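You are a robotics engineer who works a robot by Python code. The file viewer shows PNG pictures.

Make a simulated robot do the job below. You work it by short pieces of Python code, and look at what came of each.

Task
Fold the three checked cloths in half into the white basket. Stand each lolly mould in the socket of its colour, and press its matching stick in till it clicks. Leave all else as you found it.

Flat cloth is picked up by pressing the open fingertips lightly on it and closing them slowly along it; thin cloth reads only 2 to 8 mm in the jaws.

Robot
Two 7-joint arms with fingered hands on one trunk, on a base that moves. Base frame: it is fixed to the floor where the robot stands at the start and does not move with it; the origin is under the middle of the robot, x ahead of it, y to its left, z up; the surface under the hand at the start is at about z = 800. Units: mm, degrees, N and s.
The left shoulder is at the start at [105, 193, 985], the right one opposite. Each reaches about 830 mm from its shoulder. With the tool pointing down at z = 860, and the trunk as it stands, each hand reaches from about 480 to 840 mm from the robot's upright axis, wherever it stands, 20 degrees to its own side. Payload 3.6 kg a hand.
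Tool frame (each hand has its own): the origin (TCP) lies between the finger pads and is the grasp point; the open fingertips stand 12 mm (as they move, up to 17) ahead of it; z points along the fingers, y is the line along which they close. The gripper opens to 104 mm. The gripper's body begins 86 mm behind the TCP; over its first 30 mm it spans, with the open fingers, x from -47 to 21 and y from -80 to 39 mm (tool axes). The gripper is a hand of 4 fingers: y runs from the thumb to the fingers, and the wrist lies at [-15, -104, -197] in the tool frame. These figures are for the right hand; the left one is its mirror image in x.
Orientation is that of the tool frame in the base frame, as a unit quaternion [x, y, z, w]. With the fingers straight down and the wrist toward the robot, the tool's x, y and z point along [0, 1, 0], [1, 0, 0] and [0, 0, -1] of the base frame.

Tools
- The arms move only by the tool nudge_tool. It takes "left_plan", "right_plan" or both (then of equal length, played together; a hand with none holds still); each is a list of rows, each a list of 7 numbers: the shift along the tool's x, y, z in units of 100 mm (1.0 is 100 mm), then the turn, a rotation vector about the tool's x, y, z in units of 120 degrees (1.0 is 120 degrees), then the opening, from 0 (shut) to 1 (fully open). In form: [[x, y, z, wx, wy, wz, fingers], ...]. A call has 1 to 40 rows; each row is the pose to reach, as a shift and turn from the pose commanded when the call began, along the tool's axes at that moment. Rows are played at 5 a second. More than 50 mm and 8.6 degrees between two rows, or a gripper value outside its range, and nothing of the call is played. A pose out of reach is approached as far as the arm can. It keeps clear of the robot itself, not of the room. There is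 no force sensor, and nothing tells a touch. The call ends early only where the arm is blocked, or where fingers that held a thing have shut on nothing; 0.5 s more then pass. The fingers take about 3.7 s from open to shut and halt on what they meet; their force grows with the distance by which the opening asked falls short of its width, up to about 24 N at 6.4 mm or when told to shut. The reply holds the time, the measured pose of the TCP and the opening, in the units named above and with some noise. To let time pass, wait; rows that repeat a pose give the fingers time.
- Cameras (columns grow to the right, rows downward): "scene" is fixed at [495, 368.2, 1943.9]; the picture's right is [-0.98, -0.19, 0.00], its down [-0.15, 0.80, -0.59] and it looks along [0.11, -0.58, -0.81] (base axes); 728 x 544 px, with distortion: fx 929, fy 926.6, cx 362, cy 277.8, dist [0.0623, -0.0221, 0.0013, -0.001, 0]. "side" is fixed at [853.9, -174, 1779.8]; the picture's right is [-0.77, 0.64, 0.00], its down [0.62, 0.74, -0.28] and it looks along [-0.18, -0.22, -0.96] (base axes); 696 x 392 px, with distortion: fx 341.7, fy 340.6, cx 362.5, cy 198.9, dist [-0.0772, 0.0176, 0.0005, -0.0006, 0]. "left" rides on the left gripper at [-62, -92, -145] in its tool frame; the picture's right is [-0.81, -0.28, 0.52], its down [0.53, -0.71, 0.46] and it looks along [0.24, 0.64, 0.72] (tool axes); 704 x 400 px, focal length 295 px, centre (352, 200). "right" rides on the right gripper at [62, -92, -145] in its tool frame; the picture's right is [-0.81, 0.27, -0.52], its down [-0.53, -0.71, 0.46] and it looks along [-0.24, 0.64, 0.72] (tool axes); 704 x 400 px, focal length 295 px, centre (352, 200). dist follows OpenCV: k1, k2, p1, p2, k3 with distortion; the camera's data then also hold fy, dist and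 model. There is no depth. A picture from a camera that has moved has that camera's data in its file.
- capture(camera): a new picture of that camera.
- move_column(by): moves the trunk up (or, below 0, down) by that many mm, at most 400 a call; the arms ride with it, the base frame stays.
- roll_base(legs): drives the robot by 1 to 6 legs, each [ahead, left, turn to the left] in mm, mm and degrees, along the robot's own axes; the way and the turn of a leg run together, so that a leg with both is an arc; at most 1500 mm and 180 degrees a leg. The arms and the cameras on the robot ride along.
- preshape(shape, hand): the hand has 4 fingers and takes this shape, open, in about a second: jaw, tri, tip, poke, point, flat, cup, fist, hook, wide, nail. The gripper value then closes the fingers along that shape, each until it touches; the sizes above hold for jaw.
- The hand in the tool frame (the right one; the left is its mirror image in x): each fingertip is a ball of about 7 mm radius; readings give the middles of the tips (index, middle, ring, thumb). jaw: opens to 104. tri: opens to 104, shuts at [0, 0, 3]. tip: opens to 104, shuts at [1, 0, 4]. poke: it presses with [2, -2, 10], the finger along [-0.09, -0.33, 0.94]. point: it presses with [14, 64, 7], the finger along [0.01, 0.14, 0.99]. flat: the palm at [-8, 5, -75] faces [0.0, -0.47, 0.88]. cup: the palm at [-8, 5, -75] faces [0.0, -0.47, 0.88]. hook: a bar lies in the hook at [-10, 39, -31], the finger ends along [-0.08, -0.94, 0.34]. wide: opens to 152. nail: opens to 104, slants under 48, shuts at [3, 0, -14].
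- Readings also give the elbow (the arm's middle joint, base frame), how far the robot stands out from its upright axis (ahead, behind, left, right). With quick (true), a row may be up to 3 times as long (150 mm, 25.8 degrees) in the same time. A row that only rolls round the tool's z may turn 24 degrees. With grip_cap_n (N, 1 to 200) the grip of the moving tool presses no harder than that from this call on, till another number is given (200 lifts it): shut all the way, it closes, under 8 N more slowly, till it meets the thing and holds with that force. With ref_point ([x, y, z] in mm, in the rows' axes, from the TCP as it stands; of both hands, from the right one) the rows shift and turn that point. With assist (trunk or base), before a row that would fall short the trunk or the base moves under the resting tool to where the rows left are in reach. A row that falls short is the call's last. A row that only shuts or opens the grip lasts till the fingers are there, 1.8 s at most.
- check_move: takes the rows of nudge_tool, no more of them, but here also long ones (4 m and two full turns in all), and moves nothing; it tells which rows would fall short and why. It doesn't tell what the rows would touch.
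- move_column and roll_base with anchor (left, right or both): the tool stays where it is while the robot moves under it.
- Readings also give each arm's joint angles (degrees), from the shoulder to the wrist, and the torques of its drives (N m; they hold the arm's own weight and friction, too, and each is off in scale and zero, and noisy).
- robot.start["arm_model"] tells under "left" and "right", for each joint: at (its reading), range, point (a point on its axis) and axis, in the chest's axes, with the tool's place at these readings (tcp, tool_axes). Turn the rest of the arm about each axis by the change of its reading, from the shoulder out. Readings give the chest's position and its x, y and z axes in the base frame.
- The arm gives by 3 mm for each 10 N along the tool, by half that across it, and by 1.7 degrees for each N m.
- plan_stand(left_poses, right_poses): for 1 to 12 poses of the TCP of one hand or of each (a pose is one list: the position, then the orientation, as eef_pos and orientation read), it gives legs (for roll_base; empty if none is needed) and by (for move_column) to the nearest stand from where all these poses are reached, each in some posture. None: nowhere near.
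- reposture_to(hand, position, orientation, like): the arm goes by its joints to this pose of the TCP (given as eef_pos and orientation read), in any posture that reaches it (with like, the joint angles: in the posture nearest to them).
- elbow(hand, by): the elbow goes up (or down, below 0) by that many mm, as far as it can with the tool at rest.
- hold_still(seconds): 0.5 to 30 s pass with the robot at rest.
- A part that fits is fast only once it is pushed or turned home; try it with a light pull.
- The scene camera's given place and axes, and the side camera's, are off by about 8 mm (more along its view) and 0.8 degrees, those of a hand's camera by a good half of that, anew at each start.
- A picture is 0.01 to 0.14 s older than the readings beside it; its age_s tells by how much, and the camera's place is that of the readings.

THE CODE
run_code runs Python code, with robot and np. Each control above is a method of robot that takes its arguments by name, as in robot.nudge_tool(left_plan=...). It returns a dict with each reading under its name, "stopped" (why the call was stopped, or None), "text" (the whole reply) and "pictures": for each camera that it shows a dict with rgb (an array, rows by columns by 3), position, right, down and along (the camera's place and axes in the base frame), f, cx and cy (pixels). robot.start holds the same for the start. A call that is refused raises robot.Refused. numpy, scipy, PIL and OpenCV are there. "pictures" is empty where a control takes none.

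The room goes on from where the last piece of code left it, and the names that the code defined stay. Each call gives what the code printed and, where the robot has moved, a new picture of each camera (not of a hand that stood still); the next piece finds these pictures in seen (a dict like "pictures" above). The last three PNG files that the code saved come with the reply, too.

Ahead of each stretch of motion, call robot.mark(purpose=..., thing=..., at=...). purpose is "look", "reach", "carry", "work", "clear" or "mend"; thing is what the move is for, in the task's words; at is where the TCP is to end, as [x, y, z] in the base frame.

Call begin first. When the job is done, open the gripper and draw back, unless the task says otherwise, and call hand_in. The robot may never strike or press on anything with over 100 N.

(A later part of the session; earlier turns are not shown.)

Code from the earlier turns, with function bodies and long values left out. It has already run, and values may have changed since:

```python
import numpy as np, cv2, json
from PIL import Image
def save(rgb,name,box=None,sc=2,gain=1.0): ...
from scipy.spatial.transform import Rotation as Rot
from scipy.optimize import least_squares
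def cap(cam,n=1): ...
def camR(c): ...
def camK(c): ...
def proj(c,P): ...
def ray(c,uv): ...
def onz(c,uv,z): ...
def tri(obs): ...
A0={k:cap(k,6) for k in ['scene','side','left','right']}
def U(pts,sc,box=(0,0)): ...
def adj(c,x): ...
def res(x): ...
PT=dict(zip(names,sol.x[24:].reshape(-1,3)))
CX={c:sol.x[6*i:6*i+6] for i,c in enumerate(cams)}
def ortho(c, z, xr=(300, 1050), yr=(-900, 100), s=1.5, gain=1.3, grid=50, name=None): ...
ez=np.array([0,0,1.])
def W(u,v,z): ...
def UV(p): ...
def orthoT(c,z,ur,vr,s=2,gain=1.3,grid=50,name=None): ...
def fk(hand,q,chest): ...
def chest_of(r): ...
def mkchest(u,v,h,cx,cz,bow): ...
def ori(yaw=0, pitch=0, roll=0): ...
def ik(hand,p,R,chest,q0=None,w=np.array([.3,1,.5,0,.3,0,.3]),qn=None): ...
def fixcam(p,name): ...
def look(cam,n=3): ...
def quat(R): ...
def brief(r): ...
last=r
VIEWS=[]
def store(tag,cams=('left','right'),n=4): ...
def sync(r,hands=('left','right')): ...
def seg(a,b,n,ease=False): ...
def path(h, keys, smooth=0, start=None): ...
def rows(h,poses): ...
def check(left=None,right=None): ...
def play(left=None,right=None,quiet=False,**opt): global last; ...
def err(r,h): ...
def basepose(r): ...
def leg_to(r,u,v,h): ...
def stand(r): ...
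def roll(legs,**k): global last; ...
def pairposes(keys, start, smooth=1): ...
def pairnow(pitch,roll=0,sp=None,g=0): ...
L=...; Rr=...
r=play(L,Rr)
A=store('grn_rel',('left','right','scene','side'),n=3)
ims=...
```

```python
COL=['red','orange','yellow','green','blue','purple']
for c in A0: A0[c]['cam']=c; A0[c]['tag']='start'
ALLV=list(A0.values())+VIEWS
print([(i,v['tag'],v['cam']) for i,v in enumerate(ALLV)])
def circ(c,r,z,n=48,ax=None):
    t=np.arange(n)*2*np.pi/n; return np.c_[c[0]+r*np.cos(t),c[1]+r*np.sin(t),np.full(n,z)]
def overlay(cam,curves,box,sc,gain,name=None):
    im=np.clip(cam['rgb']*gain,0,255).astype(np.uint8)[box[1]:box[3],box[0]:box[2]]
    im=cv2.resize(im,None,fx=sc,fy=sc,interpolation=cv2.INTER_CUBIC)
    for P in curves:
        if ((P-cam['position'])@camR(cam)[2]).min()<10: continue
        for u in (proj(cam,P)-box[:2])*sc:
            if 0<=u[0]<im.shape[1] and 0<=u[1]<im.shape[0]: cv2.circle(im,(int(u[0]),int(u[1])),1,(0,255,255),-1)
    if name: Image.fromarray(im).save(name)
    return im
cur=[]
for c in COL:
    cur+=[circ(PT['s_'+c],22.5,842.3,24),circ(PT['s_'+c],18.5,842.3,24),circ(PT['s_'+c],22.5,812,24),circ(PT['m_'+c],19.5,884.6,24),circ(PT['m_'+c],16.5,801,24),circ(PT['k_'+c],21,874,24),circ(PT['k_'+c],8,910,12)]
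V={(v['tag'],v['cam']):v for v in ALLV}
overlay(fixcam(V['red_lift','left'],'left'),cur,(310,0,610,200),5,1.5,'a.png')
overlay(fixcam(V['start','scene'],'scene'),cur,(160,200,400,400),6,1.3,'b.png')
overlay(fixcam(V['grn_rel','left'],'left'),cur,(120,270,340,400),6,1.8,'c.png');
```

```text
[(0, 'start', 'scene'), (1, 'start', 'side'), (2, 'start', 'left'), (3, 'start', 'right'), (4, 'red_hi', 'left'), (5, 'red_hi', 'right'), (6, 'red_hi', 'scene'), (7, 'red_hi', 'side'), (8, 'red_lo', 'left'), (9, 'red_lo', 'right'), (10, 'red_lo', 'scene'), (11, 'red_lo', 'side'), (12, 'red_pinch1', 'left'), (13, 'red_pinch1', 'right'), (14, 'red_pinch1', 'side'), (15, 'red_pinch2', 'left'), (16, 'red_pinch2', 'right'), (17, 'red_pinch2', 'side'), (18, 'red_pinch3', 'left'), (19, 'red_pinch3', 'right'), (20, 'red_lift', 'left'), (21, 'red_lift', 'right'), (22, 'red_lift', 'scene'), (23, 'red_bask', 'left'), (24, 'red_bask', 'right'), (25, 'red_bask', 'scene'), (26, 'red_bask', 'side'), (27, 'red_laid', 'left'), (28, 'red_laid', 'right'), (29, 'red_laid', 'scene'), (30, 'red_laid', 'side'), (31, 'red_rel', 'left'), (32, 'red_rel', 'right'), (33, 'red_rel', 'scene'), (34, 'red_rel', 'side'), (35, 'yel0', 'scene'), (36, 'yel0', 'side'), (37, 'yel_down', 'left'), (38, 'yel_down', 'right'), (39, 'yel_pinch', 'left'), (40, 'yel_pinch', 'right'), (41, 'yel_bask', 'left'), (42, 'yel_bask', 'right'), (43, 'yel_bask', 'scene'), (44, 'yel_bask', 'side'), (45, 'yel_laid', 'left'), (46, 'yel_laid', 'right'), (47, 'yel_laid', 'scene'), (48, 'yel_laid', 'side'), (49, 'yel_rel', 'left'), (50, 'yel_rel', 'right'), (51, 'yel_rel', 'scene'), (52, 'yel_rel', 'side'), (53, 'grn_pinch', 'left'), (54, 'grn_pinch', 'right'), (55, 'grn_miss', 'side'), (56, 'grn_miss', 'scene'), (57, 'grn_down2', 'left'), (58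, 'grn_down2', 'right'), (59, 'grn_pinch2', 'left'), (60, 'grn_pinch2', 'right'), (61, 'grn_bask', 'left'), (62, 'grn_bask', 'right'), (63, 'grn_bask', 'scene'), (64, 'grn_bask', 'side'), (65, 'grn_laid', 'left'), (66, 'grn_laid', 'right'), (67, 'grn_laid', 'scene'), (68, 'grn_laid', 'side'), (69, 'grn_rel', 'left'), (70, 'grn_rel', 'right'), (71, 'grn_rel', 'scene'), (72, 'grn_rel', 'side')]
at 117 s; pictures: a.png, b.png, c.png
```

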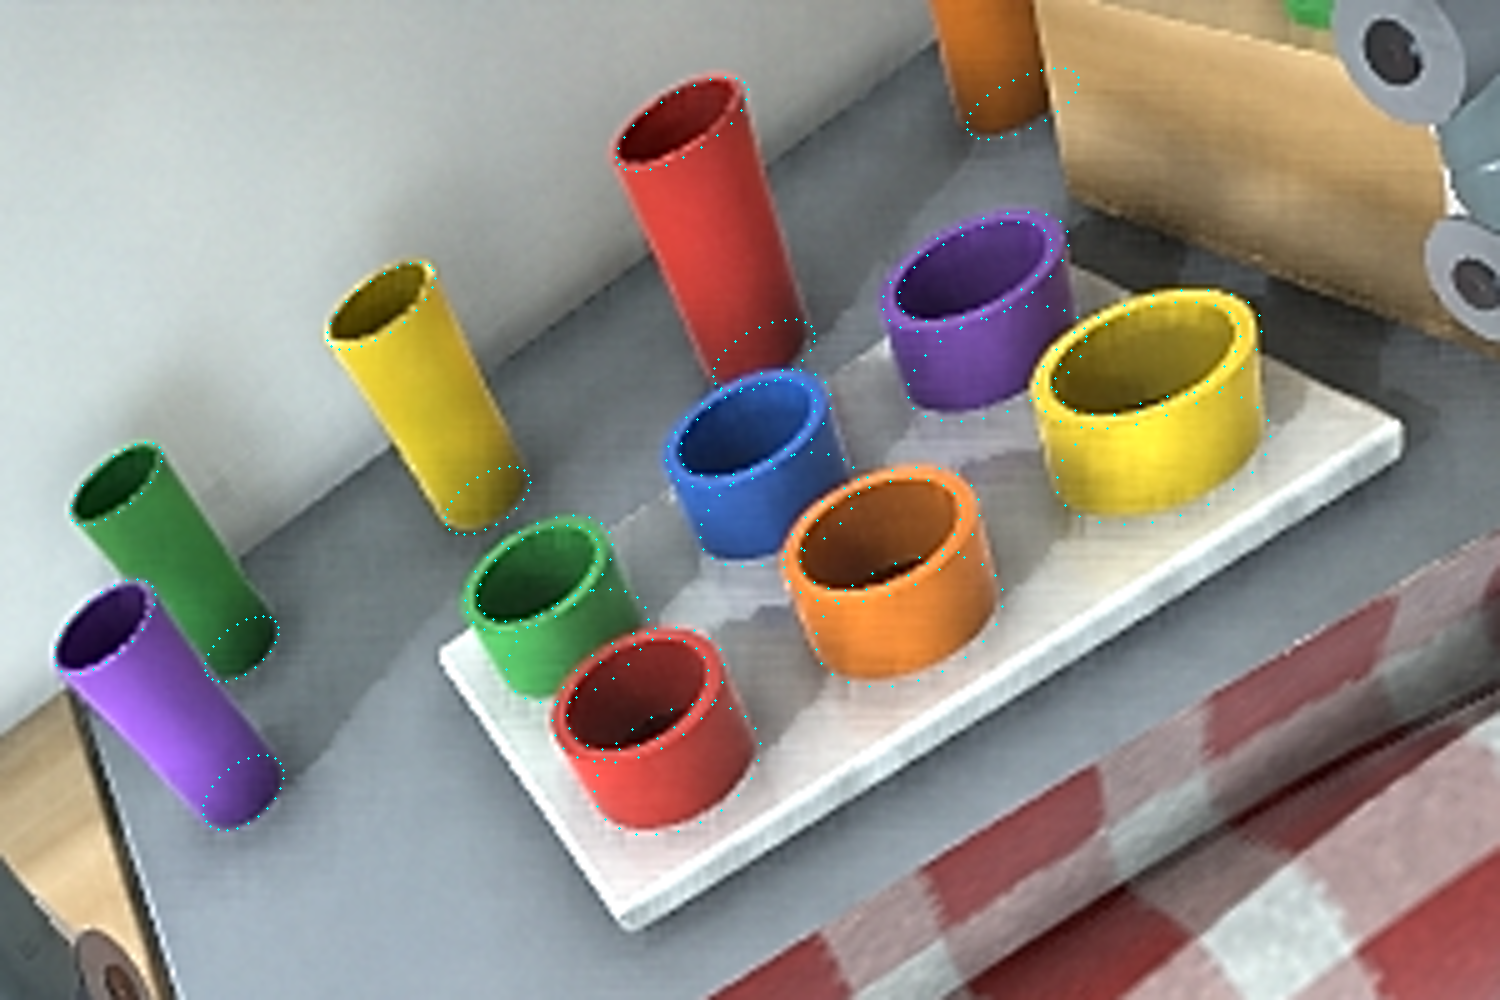

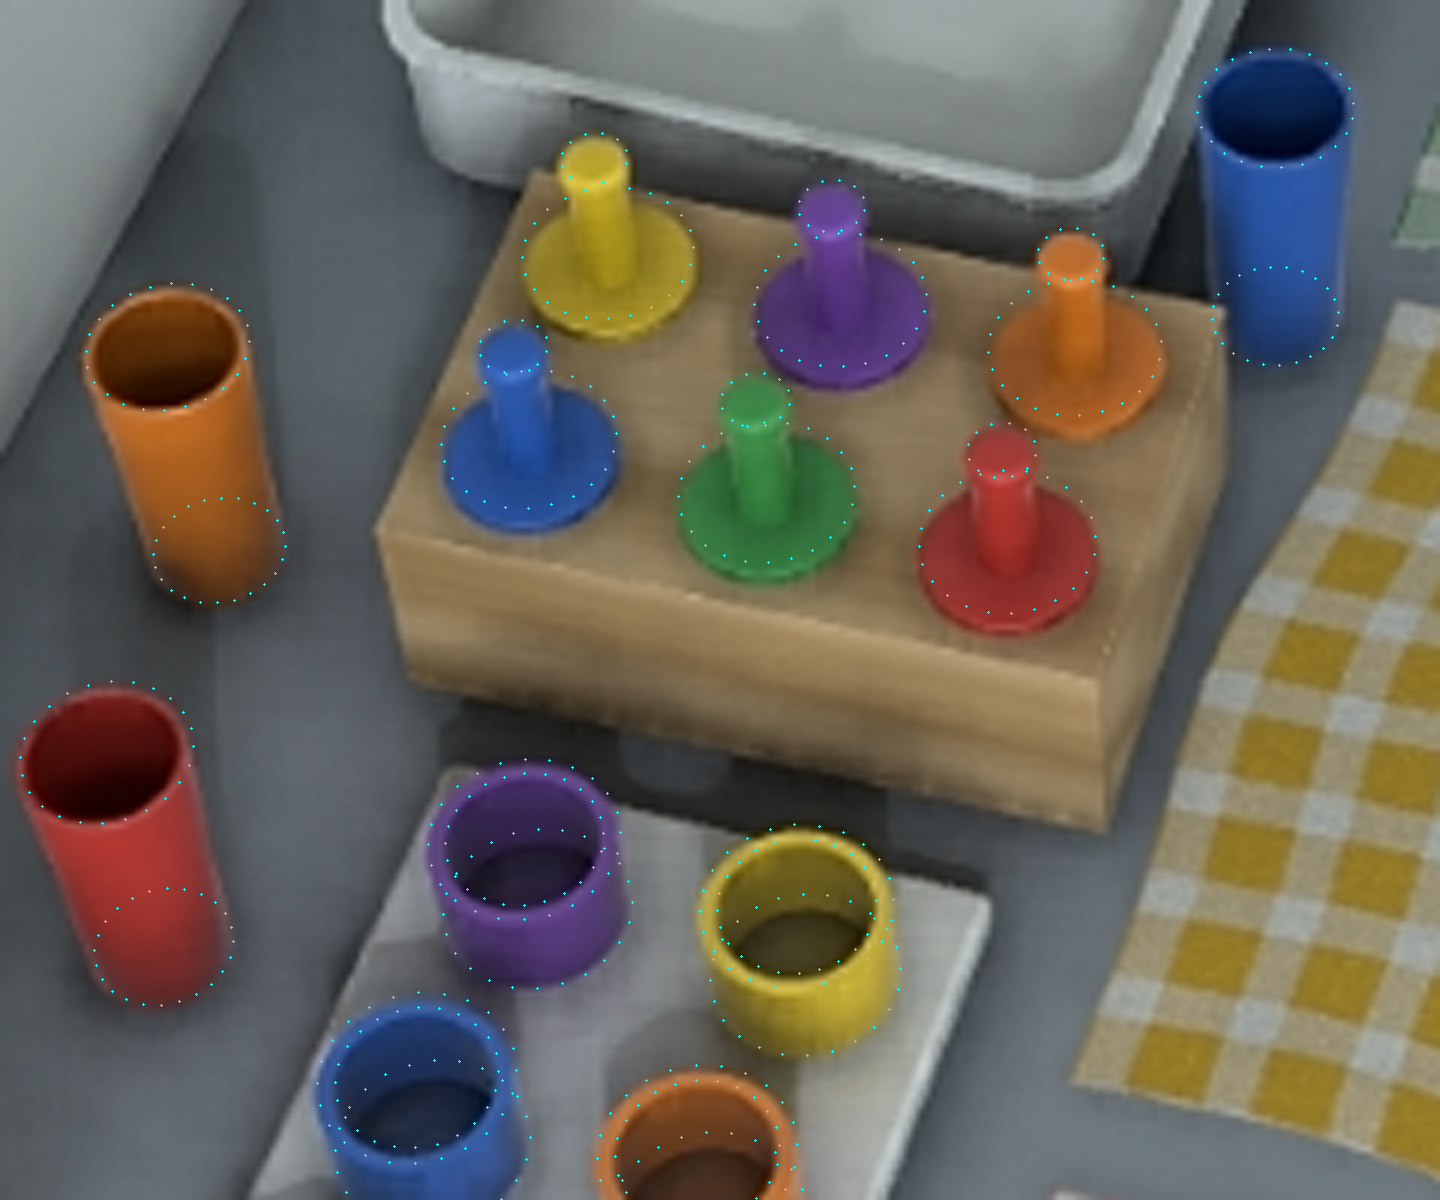

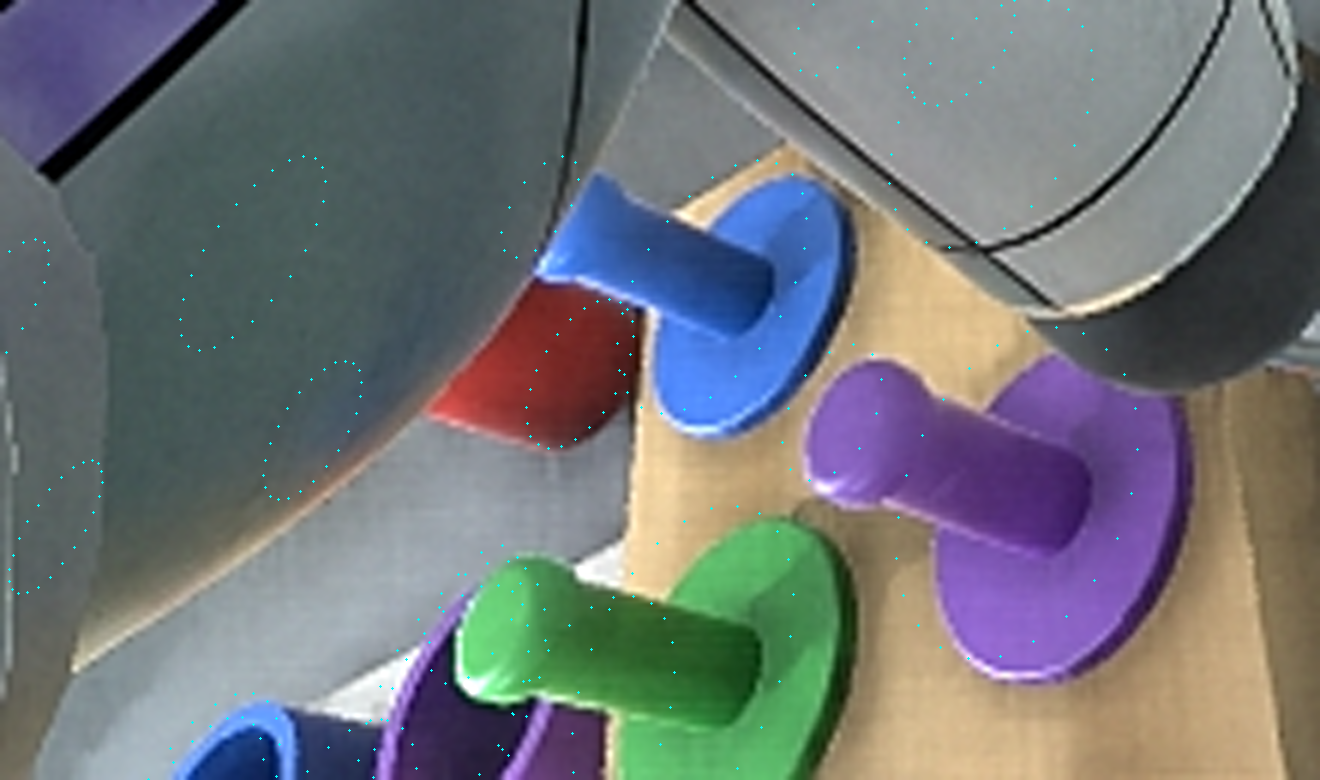

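```python
from scipy.ndimage import map_coordinates
from scipy.sparse import lil_matrix
HUE=dict(red=0,orange=25,yellow=50,green=130,blue=218,purple=272)
def huesat(c):
    h=cv2.cvtColor(np.clip(c,0,255).reshape(-1,1,3).astype(np.float32)/255,cv2.COLOR_RGB2HSV).reshape(-1,3); return h
def iscol(c,col,smin=0.45):
    h=huesat(c); d=np.abs((h[:,0]-HUE[col]+180)%360-180)
    return (d<(11 if col in('orange','yellow') else 20 if col!='red' else 12))&(h[:,1]>(smin if col not in('orange','yellow') else 0.62))&(h[:,2]>0.06)
def frame(ax):
    ax=ax/np.linalg.norm(ax); e1=np.array([1.,0,0])-ax*ax[0]; e1/=np.linalg.norm(e1); return e1,np.cross(ax,e1),ax
def sor_pts(base,ax,th,r,h):
    e1,e2,ax=frame(ax); return base+(r*np.cos(th))[:,None]*e1+(r*np.sin(th))[:,None]*e2+h[:,None]*ax
def contour(cam,base,ax,r0,h0,r1,h1,parts='tbs',dth=12,ns=8):
    # frustum from (r0,h0) to (r1,h1): returns theta,s (0 bottom..1 top), kind
    e1,e2,a=frame(ax); d=cam['position']-base; x,y,z=d@e1,d@e2,d@a
    rho=np.hypot(x,y); ph=np.arctan2(y,x); k=(r1-r0)/(h1-h0); rz=r0+k*(z-h0)
    if rho<=abs(rz)+1: 
        th=np.radians(np.arange(0,360,dth)); return (th,np.ones(len(th)),np.zeros(len(th),int)) if 't' in parts else (np.zeros(0),np.zeros(0),np.zeros(0,int))
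    al=np.arccos(rz/rho); T=[];Ss=[];K=[]
    if 't' in parts:
        t=np.arange(al+.1,2*np.pi-al-.1,np.radians(dth)); T+=list(ph+t);Ss+=[1]*len(t);K+=[0]*len(t)
    if 'b' in parts:
        t=np.arange(-al+.25,al-.25,np.radians(dth)); T+=list(ph+t);Ss+=[0]*len(t);K+=[0]*len(t)
    if 's' in parts:
        for sg in(1,-1):
            for s in np.linspace(.1,.9,ns): T.append(ph+sg*al);Ss.append(s);K.append(1)
    return np.array(T),np.array(Ss,float),np.array(K,int)
def edges(cam,base,ax,r0,h0,r1,h1,col,parts='tbs',rng=3.5,**kw):
    th,s,K=contour(cam,base,ax,r0,h0,r1,h1,parts,**kw)
    if len(th)==0: return None
    f=lambda th,s,dr=0: sor_pts(base,ax,th,r0+(r1-r0)*s+dr,h0+(h1-h0)*s)
    P=f(th,s)
    if ((P-cam['position'])@camR(cam)[2]).min()<30: return None
    uv=proj(cam,P); t=proj(cam,f(th+0.01*(K==0),s+0.01*(K==1)))-uv; t/=np.linalg.norm(t,axis=1)[:,None]+1e-12
    n=np.c_[-t[:,1],t[:,0]]; n*=np.sign(np.sum(n*(proj(cam,f(th,s,0.5))-uv),1))[:,None]
    d=np.arange(-rng-1.5,rng+1.51,0.25); Q=uv[:,None]+d[None,:,None]*n[:,None]-0.5
    H,Wd=cam['rgb'].shape[:2]; ok=(Q[...,0].min(1)>1)&(Q[...,1].min(1)>1)&(Q[...,0].max(1)<Wd-2)&(Q[...,1].max(1)<H-2)
    if ok.sum()<3: return None
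    prof=np.stack([map_coordinates(cam['rgb'][...,c],[Q[...,1],Q[...,0]],order=1,mode='nearest') for c in range(3)],-1)
    m=iscol(prof.reshape(-1,3),col).reshape(prof.shape[:2]); out=[]
    for i in np.where(ok)[0]:
        js=[j for j in range(6,len(d)-7) if m[i,j-4:j+1].all() and not m[i,j+1:j+6].any()]
        if not js: continue
        j=min(js,key=lambda j:abs(d[j])); lo=max(j-6,0); hi=min(j+6,len(d)-1)
        ch=prof[i]-prof[i].mean(1,keepdims=True); a,b=ch[lo],ch[hi]
        if np.linalg.norm(a-b)<10: continue
        g=(ch[lo:hi+1]-a)@(b-a)/((b-a)@(b-a)); k=np.where((g[:-1]<.5)&(g[1:]>=.5))[0]
        if len(k)!=1: continue
        k=k[0]; off=d[lo+k]+0.25*(.5-g[k])/(g[k+1]-g[k])
        out.append([th[i],s[i],*(uv[i]+off*n[i]),*n[i]])
    return np.array(out) if len(out)>=4 else None
G=dict(m_r0=16.3,m_r1=19.,m_h0=802.,m_h1=884.6,s_r=22.3,s_h0=812.,s_h1=842.3,d_r=21.,d_h0=867.,d_h1=870.5,h_r=6.8,k_r=8.,k_h=908.)
XY={n:PT[n][:2].copy() for n in PT if n[:2] in('m_','s_','k_')}
def shape(kind,G):
    return {'m':(G['m_r0'],G['m_h0'],G['m_r1'],G['m_h1']),'s':(G['s_r'],G['s_h0'],G['s_r'],G['s_h1']),'d':(G['d_r'],G['d_h0'],G['d_r'],G['d_h1']),
            'h':(G['h_r'],880.,G['h_r'],900.),'k':(G['k_r'],G['k_h']-2,G['k_r'],G['k_h'])}[kind]
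use=[0,1,2,3,4,5,8,9,15,16,20,21,23,31,37,38,41,49,53,61,69]
FV=[ALLV[i] for i in use]; FV[0]=V['yel0','scene']; FV.append(V['start','scene']); 
gk=list(G); ok_=list(XY); cn=['scene','side','left','right']
def unpack(x):
    cx={c:x[6*i:6*i+6] for i,c in enumerate(cn)}; bias=dict(zip(cn,x[24:28])); o=28
    g=dict(zip(gk,x[o:o+len(gk)])); o+=len(gk); xy={n:x[o+2*i:o+2*i+2] for i,n in enumerate(ok_)}; o+=2*len(ok_)
    return cx,bias,g,xy,x[o:].reshape(-1,6)
x=np.r_[np.concatenate([CX[c] for c in cn]),np.zeros(4),[G[k] for k in gk],np.concatenate([XY[n] for n in ok_]),np.zeros(6*len(FV))]
def gather(x,rng):
    cx,bias,g,xy,dv=unpack(x); E=[]
    for vi,v in enumerate(FV):
        cam=adj(v,cx[v['cam']]+dv[vi])
        for n in ok_:
            for kind,parts in {'m':[('m','tbs')],'s':[('s','tbs')],'k':[('d','tb'),('h','s'),('k','t')]}[n[0]]:
                e=edges(cam,np.r_[xy[n],0],ez,*shape(kind,g),n[2:],parts,rng=rng,dth=15 if kind!='k' else 25,ns=6 if kind=='m' else 3)
                if e is not None: E.append((vi,n,kind,e))
    return E
def resid(x,E):
    cx,bias,g,xy,dv=unpack(x); r=[]
    byv={}
    for vi,n,kind,e in E:
        r0,h0,r1,h1=shape(kind,g); s=e[:,1]; rr=r0+(r1-r0)*s
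        byv.setdefault(vi,[]).append((np.c_[xy[n][0]+rr*np.cos(e[:,0]),xy[n][1]+rr*np.sin(e[:,0]),h0+(h1-h0)*s],e))
    for vi,l in byv.items():
        v=FV[vi]; cam=adj(v,cx[v['cam']]+dv[vi]); P=np.vstack([a for a,b in l]); e=np.vstack([b for a,b in l])
        r.append((np.sum((proj(cam,P)-e[:,2:4])*e[:,4:6],1)+bias[v['cam']])/0.35)
    r=np.concatenate(r); r=np.sign(r)*np.sqrt(np.log1p(r*r))*0.6
    pr=[cx[c]/((1 if c in('scene','side') else .55)*np.array([4.5,4.5,7,.5,.5,.5])) for c in cn]
    pr+=[dv[i]/(np.array([.5,.5,.5,.08,.08,.08]) if v['cam'] in('left','right') else 0.005) for i,v in enumerate(FV)]
    pr+=[np.array(list(bias.values()))/0.3,[(g['m_h0']-802)/1.0]]
    return np.concatenate([r]+pr)
import time; t0=time.time()
for rng in(5,3,2):
    E=gather(x,rng); s=least_squares(resid,x,args=(E,),max_nfev=12,x_scale='jac'); x=s.x
    print(len(E),len(s.fun),s.cost,time.time()-t0)
cx,bias,g,xy,dv=unpack(x)
print({c:cx[c].round(2).tolist() for c in cn},bias); print({k:round(v,2) for k,v in g.items()})
for n in ok_: print(n,UV(np.r_[xy[n],0])[:2],UV(np.r_[xy[n]-PT[n][:2],0])[:2])
print(np.round(dv,2).tolist())
```

```text
246 3907 543.819809631307 14.096735715866089
233 3864 428.9931267237964 28.22870111465454
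231 3743 361.25809947533975 41.85074305534363
{'scene': [1.69, -5.45, 0.22, -0.74, 0.56, -0.26], 'side': [1.45, 1.82, 7.85, 0.05, 0.07, 0.04], 'left': [-3.8, -2.06, 2.61, -0.17, -0.26, -0.55], 'right': [-0.16, 2.92, -6.01, -0.45, -0.15, 0.44]} {'scene': np.float64(-0.19818238691490297), 'side': np.float64(-0.3550497685277535), 'left': np.float64(-0.20260792984894632), 'right': np.float64(-0.09258398765696405)}
{'m_r0': np.float64(14.97), 'm_r1': np.float64(18.81), 'm_h0': np.float64(801.68), 'm_h1': np.float64(885.94), 's_r': np.float64(22.03), 's_h0': np.float64(814.51), 's_h1': np.float64(842.6), 'd_r': np.float64(20.87), 'd_h0': np.float64(866.64), 'd_h1': np.float64(869.84), 'h_r': np.float64(6.5), 'k_r': np.float64(7.31), 'k_h': np.float64(909.97)}
k_blue [ 853.3 -314.1] [0.3 0.5]
k_green [ 793.1 -315.5] [0.2 0.1]
k_orange [ 734.8 -377.3] [-0.7  1. ]
k_purple [ 794.7 -375.9] [-0.4  0.4]
k_red [ 733.4 -317.4] [0.1 0.3]
k_yellow [ 854.7 -374.1] [-0.3  0.3]
m_blue [ 706.4 -456. ] [-1.  1.]
m_green [952.    3.7] [ 1.5 -0.3]
m_orange [ 942.9 -308.6] [0.4 0.8]
m_purple [874.8  26.6] [1.1 0.7]
m_red [ 911.  -195.6] [1.6 0.6]
m_yellow [ 936.8 -100.3] [ 1.7 -0.6]
s_blue [ 825.7 -156.6] [1.6 1.1]
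s_green [825.3 -88.8] [1.1 1.3]
s_orange [ 757.3 -156.4] [1.1 0.8]
s_purple [ 824.6 -225. ] [0.8 0.1]
s_red [757.7 -88.3] [1.4 1.2]
s_yellow [ 757.  -224.5] [0.8 1. ]
[[0.0, -0.0, 0.0, -0.0, -0.0, 0.0], [0.0, 0.0, 0.0, 0.0, 0.0, 0.0], [-0.03, -0.05, -0.16, -0.01, 0.01, 0.0], [0.01, -0.17, -0.43, -0.14, -0.02, 0.01], [0.01, -0.02, -0.08, 0.01, -0.02, 0.01], [0.01, -0.13, 0.19, 0.01, -0.01, 0.0], [-0.01, -0.07, -0.05, -0.01, 0.02, 0.01], [-0.06, 0.1, 0.06, 0.0, 0.01, 0.01], [-0.03, -0.19, 0.03, -0.02, 0.03, 0.0], [0.09, -0.02, 0.05, 0.01, -0.01, 0.01], [0.16, 0.14, -0.07, 0.03, -0.02, -0.02], [-0.02, 0.06, -0.19, 0.04, -0.0, 0.01], [0.08, -0.15, 0.1, -0.03, -0.02, -0.0], [0.05, 0.2, 0.11, 0.01, -0.02, 0.0], [-0.06, -0.12, -0.04, 0.02, 0.02, -0.0], [-0.03, 0.27, 0.23, 0.04, 0.02, -0.01], [-0.02, -0.11, 0.04, -0.02, -0.0, -0.01], [-0.12, 0.02, -0.0, -0.01, 0.02, -0.01], [-0.31, 0.15, 0.05, 0.01, -0.0, -0.02], [0.06, -0.05, 0.05, -0.01, -0.01, 0.0], [0.04, 0.17, 0.07, 0.0, -0.02, -0.01], [-0.0, 0.0, -0.0, 0.0, 0.0, -0.0]]
at 117 s; pictures: none, as the robot has not moved
```

```python
CX={c:cx[c].copy() for c in cn}; G=dict(g); XY={n:xy[n].copy() for n in xy}; BIAS=dict(bias)
def toolpose(st,h): return np.array(st[h+'_eef_pos']),Rot.from_quat(st[h+'_orientation']).as_matrix()
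def ball(cam,c,r,n=28):
    d=c-cam['position']; e1,e2,a=frame(d); t=np.arange(n)*2*np.pi/n; return c+r*(np.cos(t)[:,None]*e1+np.sin(t)[:,None]*e2)
tiles=[]
for tag in('grn_down2','yel_rel'):
  row=[]
  for c in('left','right'):
    v=V[tag,c]; cam=fixcam(v,c); st=v['state']
    for h in('left','right'):
        p,R=toolpose(st,h); tips=[p+R@np.array(t) for t in st[h+'_fingertips']]
        u=proj(cam,(tips[0]+tips[3])/2)[0]; b=[int(np.clip(u[0]-75,0,704-150)),int(np.clip(u[1]-75,0,400-150))]
        row.append(overlay(cam,[ball(cam,t,7) for t in tips],(b[0],b[1],b[0]+150,b[1]+150),5,2.2))
  Image.fromarray(np.vstack([np.hstack(row[:2]),np.hstack(row[2:])])).save(tag+'.png')
```

```text
at 117 s; pictures: grn_down2.png, yel_rel.png
```

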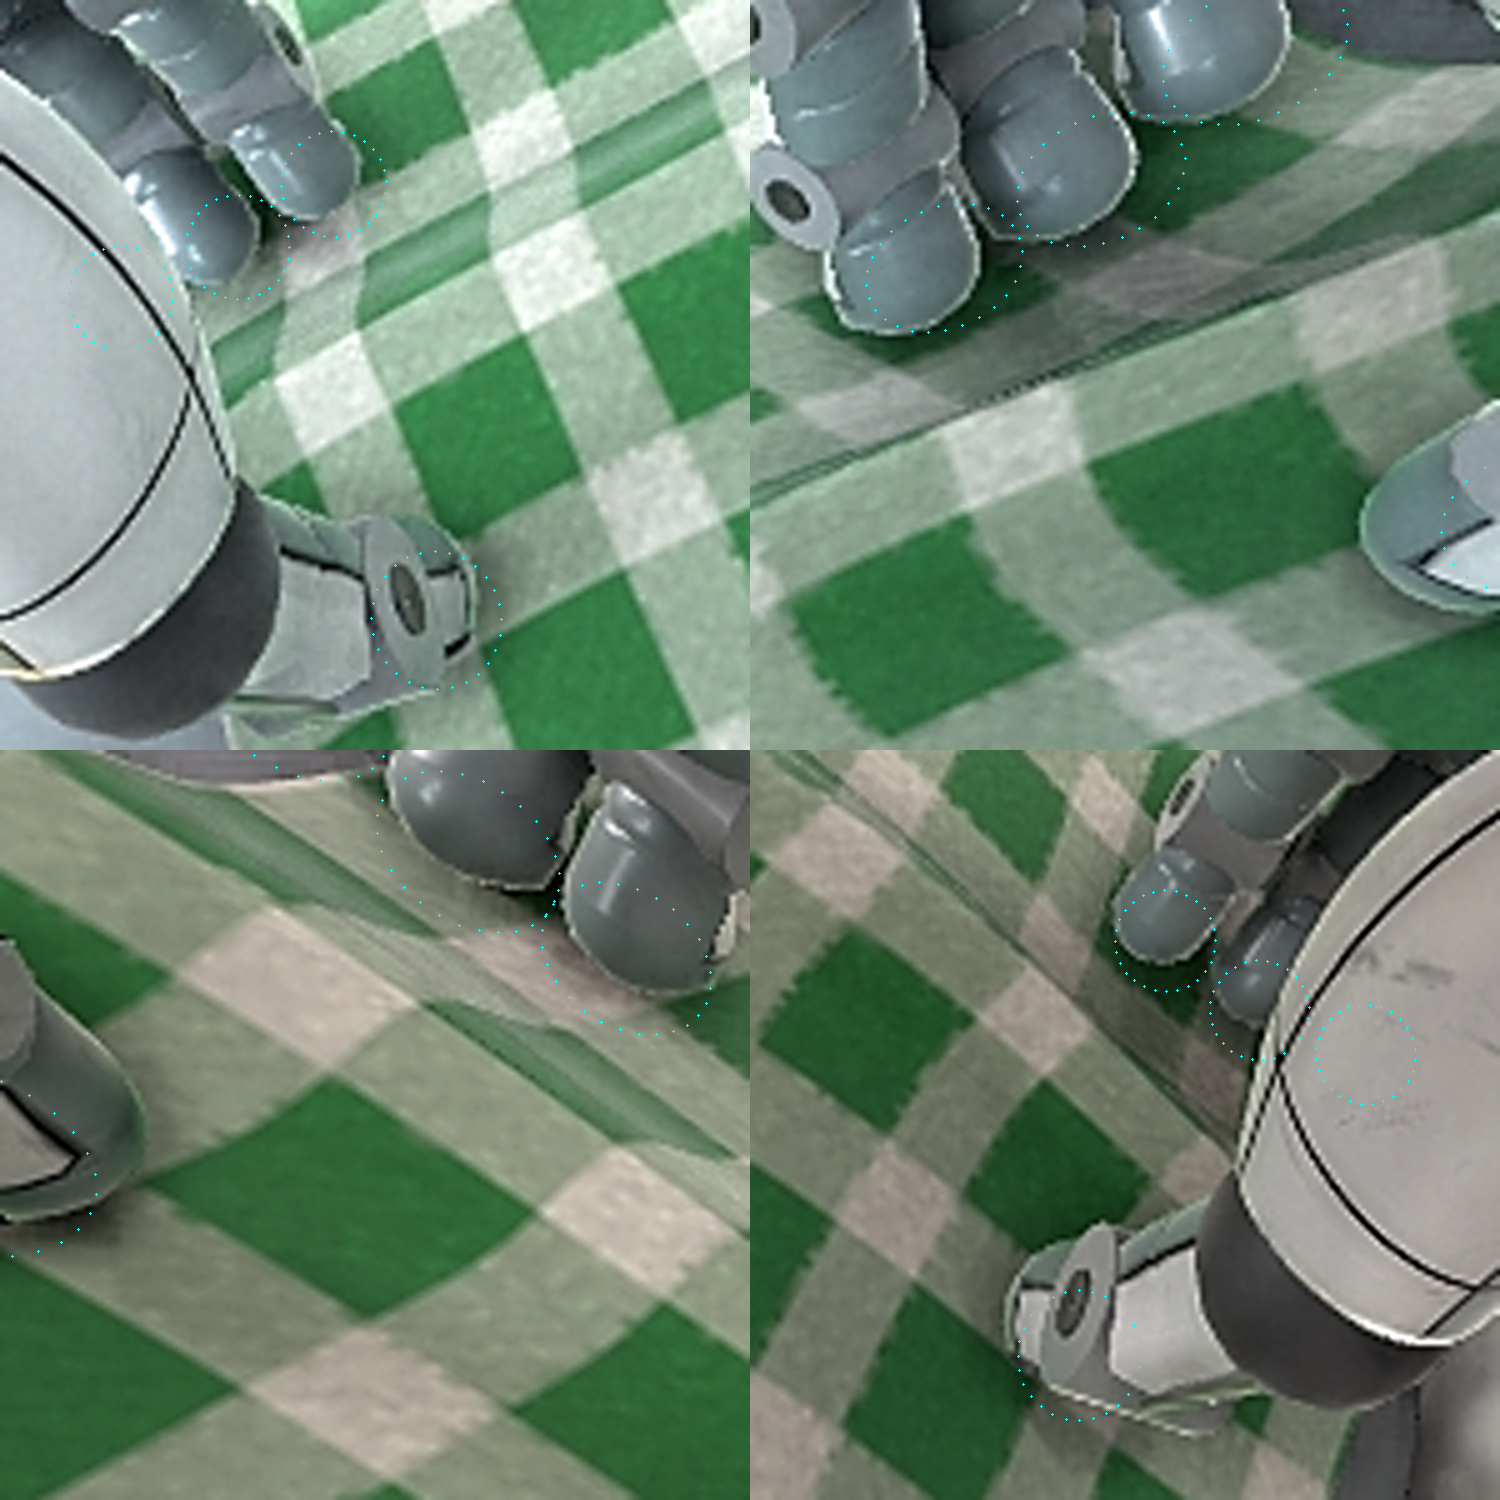

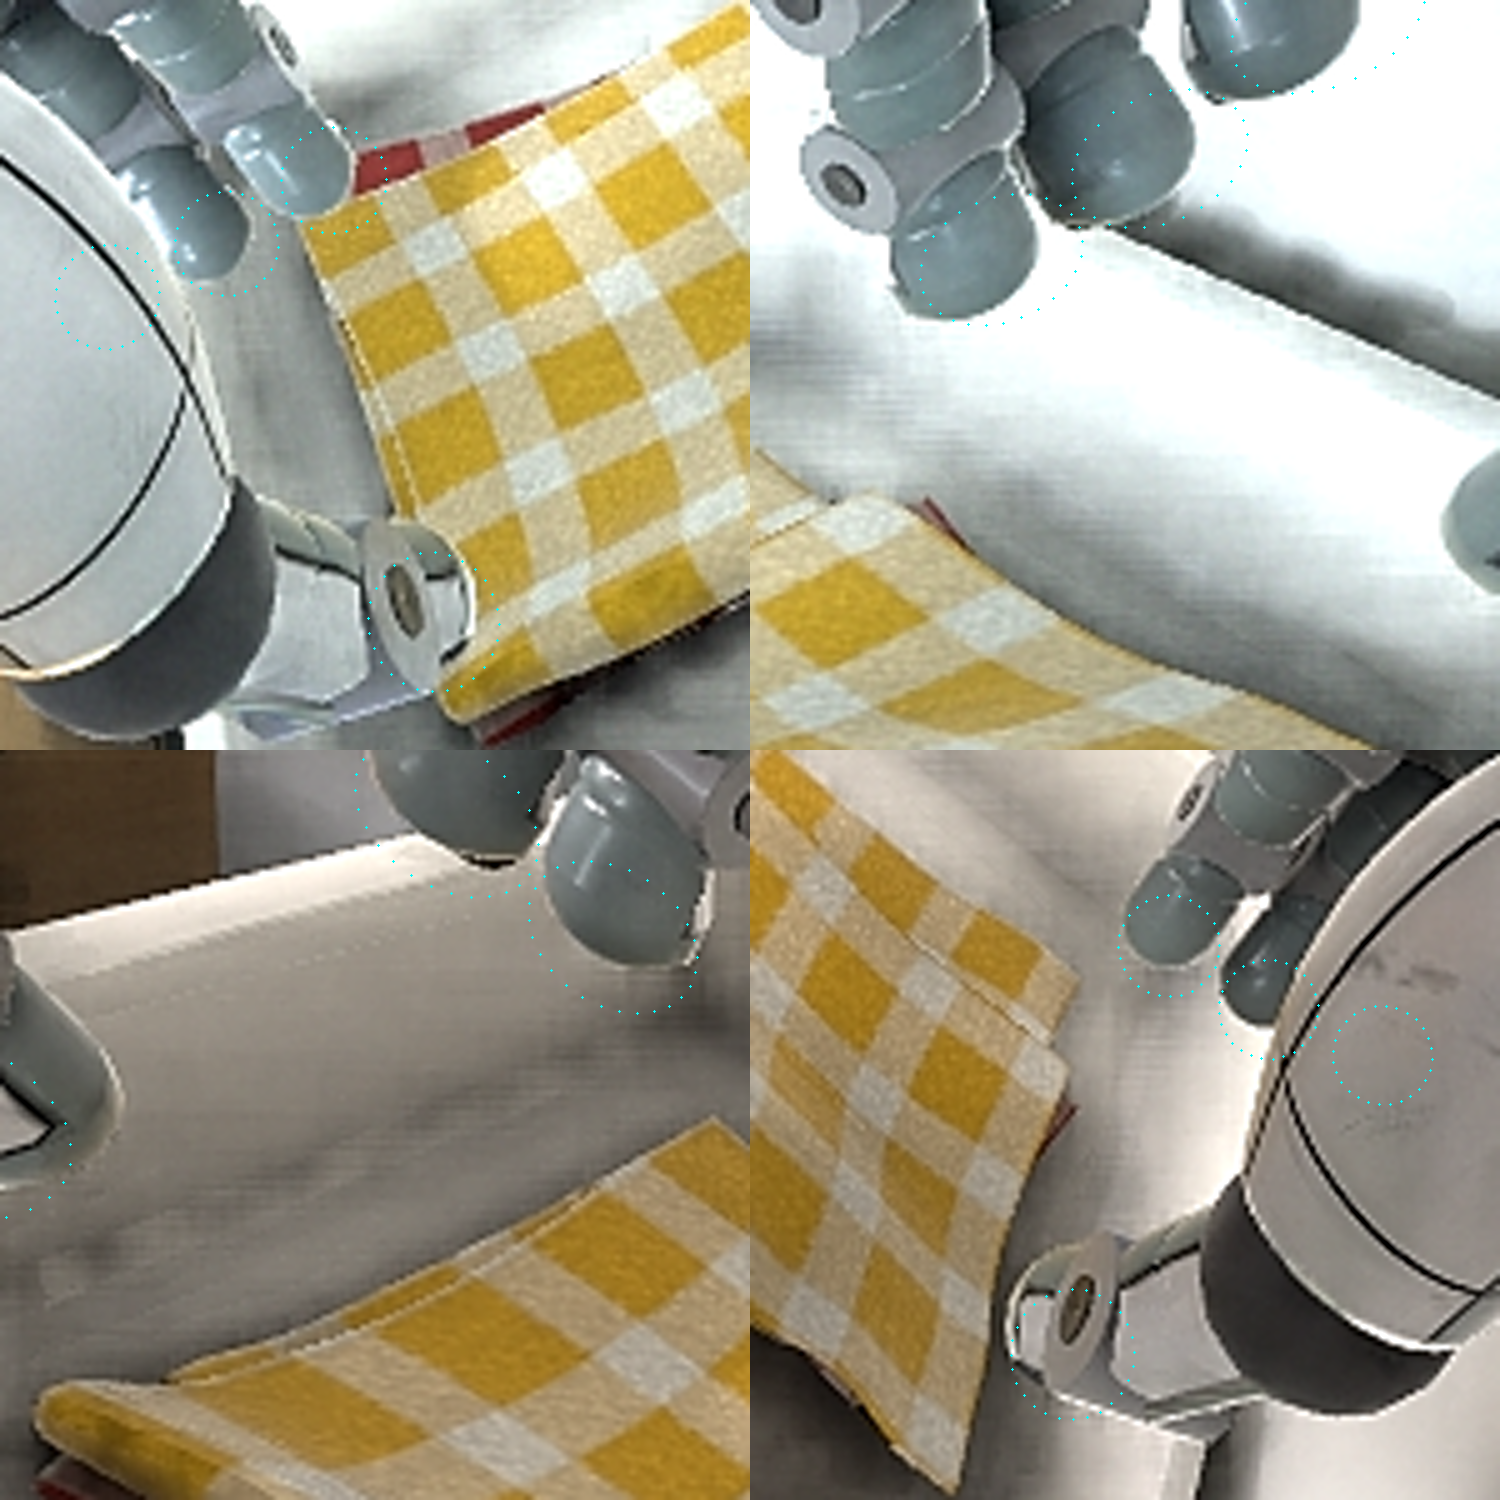

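```python
for tag,offs in(('grn_down2',{'left':((-4.8,-3),(3.4,-8)),'right':((-8.2,0),(0,-5.6))}),('yel_rel',{'left':((-5.8,-3.2),(3.0,-8.8)),'right':((-8.0,-0.8),(0.4,-6.0))})):
    cl=fixcam(V[tag,'left'],'left'); cr=fixcam(V[tag,'right'],'right'); st=V[tag,'left']['state']
    for h in offs:
        p,R=toolpose(st,h); t=p+R@np.array(st[h+'_fingertips'][0])
        q,e=tri([(cl,proj(cl,t)[0]+offs[h][0]),(cr,proj(cr,t)[0]+offs[h][1])]); print(tag,h,'uvz',UV(q-t),'tool',R.T@(q-t),e)
for c in('left','right'):
    v=V['grn_down2',c]; print(c,'cam shift uvz',UV(fixcam(v,c)['position']-v['position']))
```

```text
grn_down2 left uvz [3.8 1.9 1.6] tool [ 1.8  3.8 -1.6] [array([-0.2, -0.9]), array([-1.1,  0.6])]
grn_down2 right uvz [ 4.1  1.5 -0.5] tool [1.6 4.  0.5] [array([-0.1, -0.9]), array([-0.6,  0.4])]
yel_rel left uvz [4.4 2.6 1.5] tool [ 2.4  4.5 -1.4] [array([-0.2, -0.8]), array([-1. ,  0.5])]
yel_rel right uvz [3.2 2.1 1. ] tool [ 2.   3.3 -0.9] [array([-0.1, -0.9]), array([-0.6,  0.4])]
left cam shift uvz [4.2 2.7 0.9]
right cam shift uvz [-6.1  0.4  2.7]
at 117 s; pictures: none, as the robot has not moved
```

```python
TIPOBS=[]
for tag,offs in(('grn_down2',{'left':((-4.8,-3),(3.4,-8)),'right':((-8.2,0),(0,-5.6))}),('yel_rel',{'left':((-5.8,-3.2),(3.0,-8.8)),'right':((-8.0,-0.8),(0.4,-6.0))})):
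    st=V[tag,'left']['state']
    for h in offs:
        p,R=toolpose(st,h); t=p+R@np.array(st[h+'_fingertips'][0])
        for k,c in enumerate(('left','right')): TIPOBS.append((V[tag,c],t,proj(fixcam(V[tag,c],c),t)[0]+offs[h][k]))
def resid2(x,E):
    cx=unpack(x)[0]
    return np.concatenate([resid(x,E)]+[(proj(adj(v,cx[v['cam']]),t)[0]-uv)/1.0 for v,t,uv in TIPOBS])
s=least_squares(resid2,x,args=(E,),max_nfev=25,x_scale='jac'); x=s.x
E=gather(x,2); s=least_squares(resid2,x,args=(E,),max_nfev=15,x_scale='jac'); x=s.x
cx,bias,g,xy,dv=unpack(x)
print(s.cost,s.fun[-16:]); print({c:cx[c].round(2).tolist() for c in cn}); print({k:round(float(v),2) for k,v in g.items()})
for n in ok_: print(n,UV(np.r_[xy[n],0])[:2],UV(np.r_[xy[n]-XY[n],0])[:2])
CX={c:cx[c].copy() for c in cn}; G=dict(g); XY={n:xy[n].copy() for n in xy}; BIAS=dict(bias)
OB={n:UV(np.r_[XY[n],0])[:2] for n in XY}
```

```text
375.2547920912898 [ 0.1  0.2 -1.2  0.8 -0.1 -1.5  0.2 -0.7  1.1  0.4 -0.8  1.7 -0.6 -0.7 -0.2 -0.3]
{'scene': [4.79, -4.65, 1.67, -0.79, 0.52, -0.22], 'side': [2.25, 0.73, 9.92, -0.08, 0.02, 0.09], 'left': [-0.65, -0.51, 0.39, -0.12, -0.24, -0.55], 'right': [-0.28, 7.33, -7.13, -0.47, -0.14, 0.47]}
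{'m_r0': 15.0, 'm_r1': 18.82, 'm_h0': 800.51, 'm_h1': 884.77, 's_r': 22.05, 's_h0': 813.32, 's_h1': 841.41, 'd_r': 20.91, 'd_h0': 865.46, 'd_h1': 868.63, 'h_r': 6.51, 'k_r': 7.33, 'k_h': 908.83}
k_blue [ 849.9 -316.2] [-3.4 -2. ]
k_green [ 789.7 -317.6] [-3.4 -2.1]
k_orange [ 731.4 -379.4] [-3.4 -2.1]
k_purple [ 791.3 -378. ] [-3.4 -2.1]
k_red [ 730.  -319.5] [-3.4 -2.1]
k_yellow [ 851.2 -376.2] [-3.4 -2.1]
m_blue [ 703. -458.] [-3.4 -2. ]
m_green [948.3   1.8] [-3.7 -1.9]
m_orange [ 939.5 -310.6] [-3.4 -2. ]
m_purple [871.1  24.6] [-3.6 -1.9]
m_red [ 907.4 -197.5] [-3.5 -1.9]
m_yellow [ 933.2 -102.2] [-3.6 -1.9]
s_blue [ 822.1 -158.6] [-3.5 -2. ]
s_green [821.7 -90.8] [-3.6 -2. ]
s_orange [ 753.7 -158.4] [-3.5 -2. ]
s_purple [ 821.1 -227. ] [-3.5 -2. ]
s_red [754.2 -90.3] [-3.5 -2. ]
s_yellow [ 753.5 -226.5] [-3.5 -2. ]
at 117 s; pictures: none, as the robot has not moved
```

```python
sync(last)
st=stand(last); hd=np.radians(st[2])
def rob2tab(xr,yr,st=st):
    h=np.radians(st[2]); return st[0]+xr*np.cos(h)-yr*np.sin(h), st[1]+xr*np.sin(h)+yr*np.cos(h)
pk=rob2tab(450,230); print(st,pk)
def tcp_for(axis_uv,z,yaw=0,off=(-2.5,0.7)):
    R=ori(yaw); return UV(W(axis_uv[0],axis_uv[1],z)-R@np.array([off[0],off[1],0]))
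L=path('left',[((782,-260,945),ori(-25+st[2]+12,11,0),0.5,8),((pk[0],pk[1],905),ori(-25+st[2],12,0),0.5,5)],smooth=2)
pb=tcp_for(OB['m_blue'],915)
Rr=path('right',[((720,-490,935),ori(0,1,0),0.54,9),(tuple(pb),ori(),0.54,4)],smooth=2)
print(check(L,Rr))
ch=chest_of(last); q=np.array(last['left_joint angles']); q2,e,pts=ik('left',L[-1][0],L[-1][1],ch,q0=q,qn=q,w=np.ones(7)); print(q2,e,UV(pts).round())
```

```text
[ 267.8 -217.3  -19.4] (np.float64(768.6422937998362), np.float64(-150.01365882852826))
every row is in reach
left fingertips at the last pose, as now bent (base frame): [[768.0, -253.0, 909.0], [781.0, -242.0, 909.0], [793.0, -231.0, 912.0], [731.0, -199.0, 896.0]]
right fingertips at the last pose, as now bent (base frame): [[688.0, -518.0, 911.0], [687.0, -535.0, 911.0], [686.0, -552.0, 914.0], [623.0, -518.0, 912.0]]
[ 97.7  83.7 -92.4 131.8  38.8 -34.3  47. ] 0.021314606017588857 [[ 374. -124. 1179.]
 [ 397.  -60. 1179.]
 [ 437.   25. 1176.]
 [ 554.  210. 1157.]
 [ 611.  139. 1126.]
 [ 677.  -39. 1076.]
 [ 706.  -68. 1040.]]
at 117 s; pictures: scene, side
```

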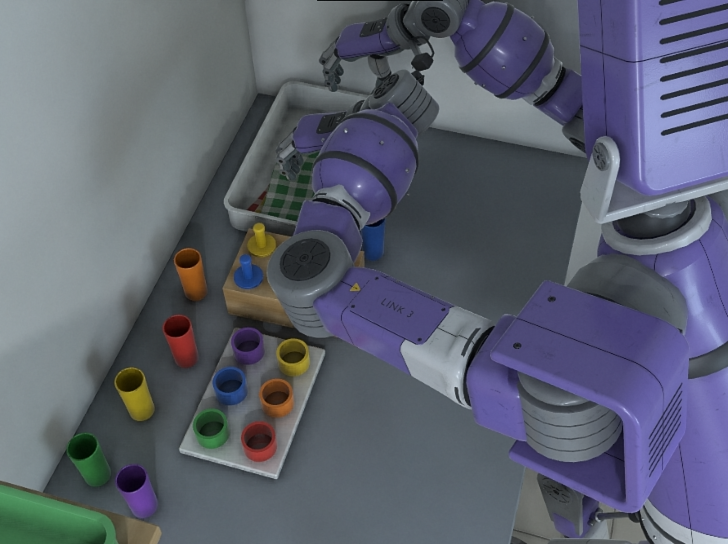

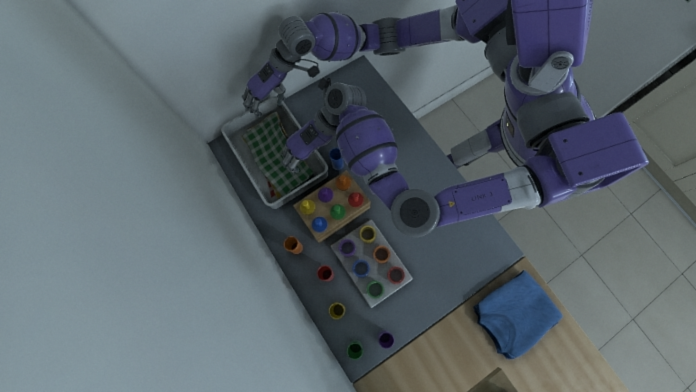

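```python
robot.mark(purpose='reach',thing='blue lolly mould',at=W(*tcp_for(OB['m_blue'],873)).round().tolist())
r=play(L,Rr); err(r,'left'); err(r,'right')
A=store('blue_pre',('left','right','scene','side'),n=3)
def mould_curves(uv,z0=800.5,ax=ez):
    b=W(uv[0],uv[1],z0); t=np.arange(28)*2*np.pi/28
    return [sor_pts(b,ax,t,np.full(28,15.0),np.full(28,0.)),sor_pts(b,ax,t,np.full(28,18.9),np.full(28,84.3))]
p,R=toolpose(last,'right')
overlay(fixcam(A['right'],'right'),mould_curves(OB['m_blue']),(230,160,450,380),5,2.2,'a.png');
```

```text
left joints allow a turn about the tool's z of: [10.0, -120.0]
right joints allow a turn about the tool's z of: [30.0, -210.0]
left uvz [ 769.5 -150.2  905.9] open 51.4 elbow [ 554.  211. 1155.] q [ 94.  84. -88. 132.  40. -35.  45.]
right uvz [ 702.9 -456.2  915.4] open 55.0 elbow [ 395. -577.  937.] q [ 57.  22. -30. 123.  26. -99.  24.]
t 120.1 base [245.5, -242.3, -24.8] chest [291.8, -265.0, 1188.4] out [560.0, 260.0, 560.0, 370.0]
left dev [ 0.9 -0.2  0.9] rot [ 0.1  0.3 -0.1] tq [10.97, 4.26, 5.27, 1.15, -0.13, 0.33, 0.1] tips [[-6.1, 32.6, 4.0], [10.7, 32.8, 4.1], [27.1, 32.8, 1.2], [-0.1, -33.8, 3.2]] open 51.4
right dev [ 0.6 -0.7  0.4] rot [-0.   0.2 -0.1] tq [12.75, 0.58, 4.04, 4.07, -0.16, 0.73, -0.06] tips [[5.6, 34.8, 4.2], [-10.2, 34.3, 3.1], [-28.0, 35.6, 0.6], [0.4, -35.5, 3.2]] open 55.0
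at 120 s; pictures: scene, right, left, side, a.png
```

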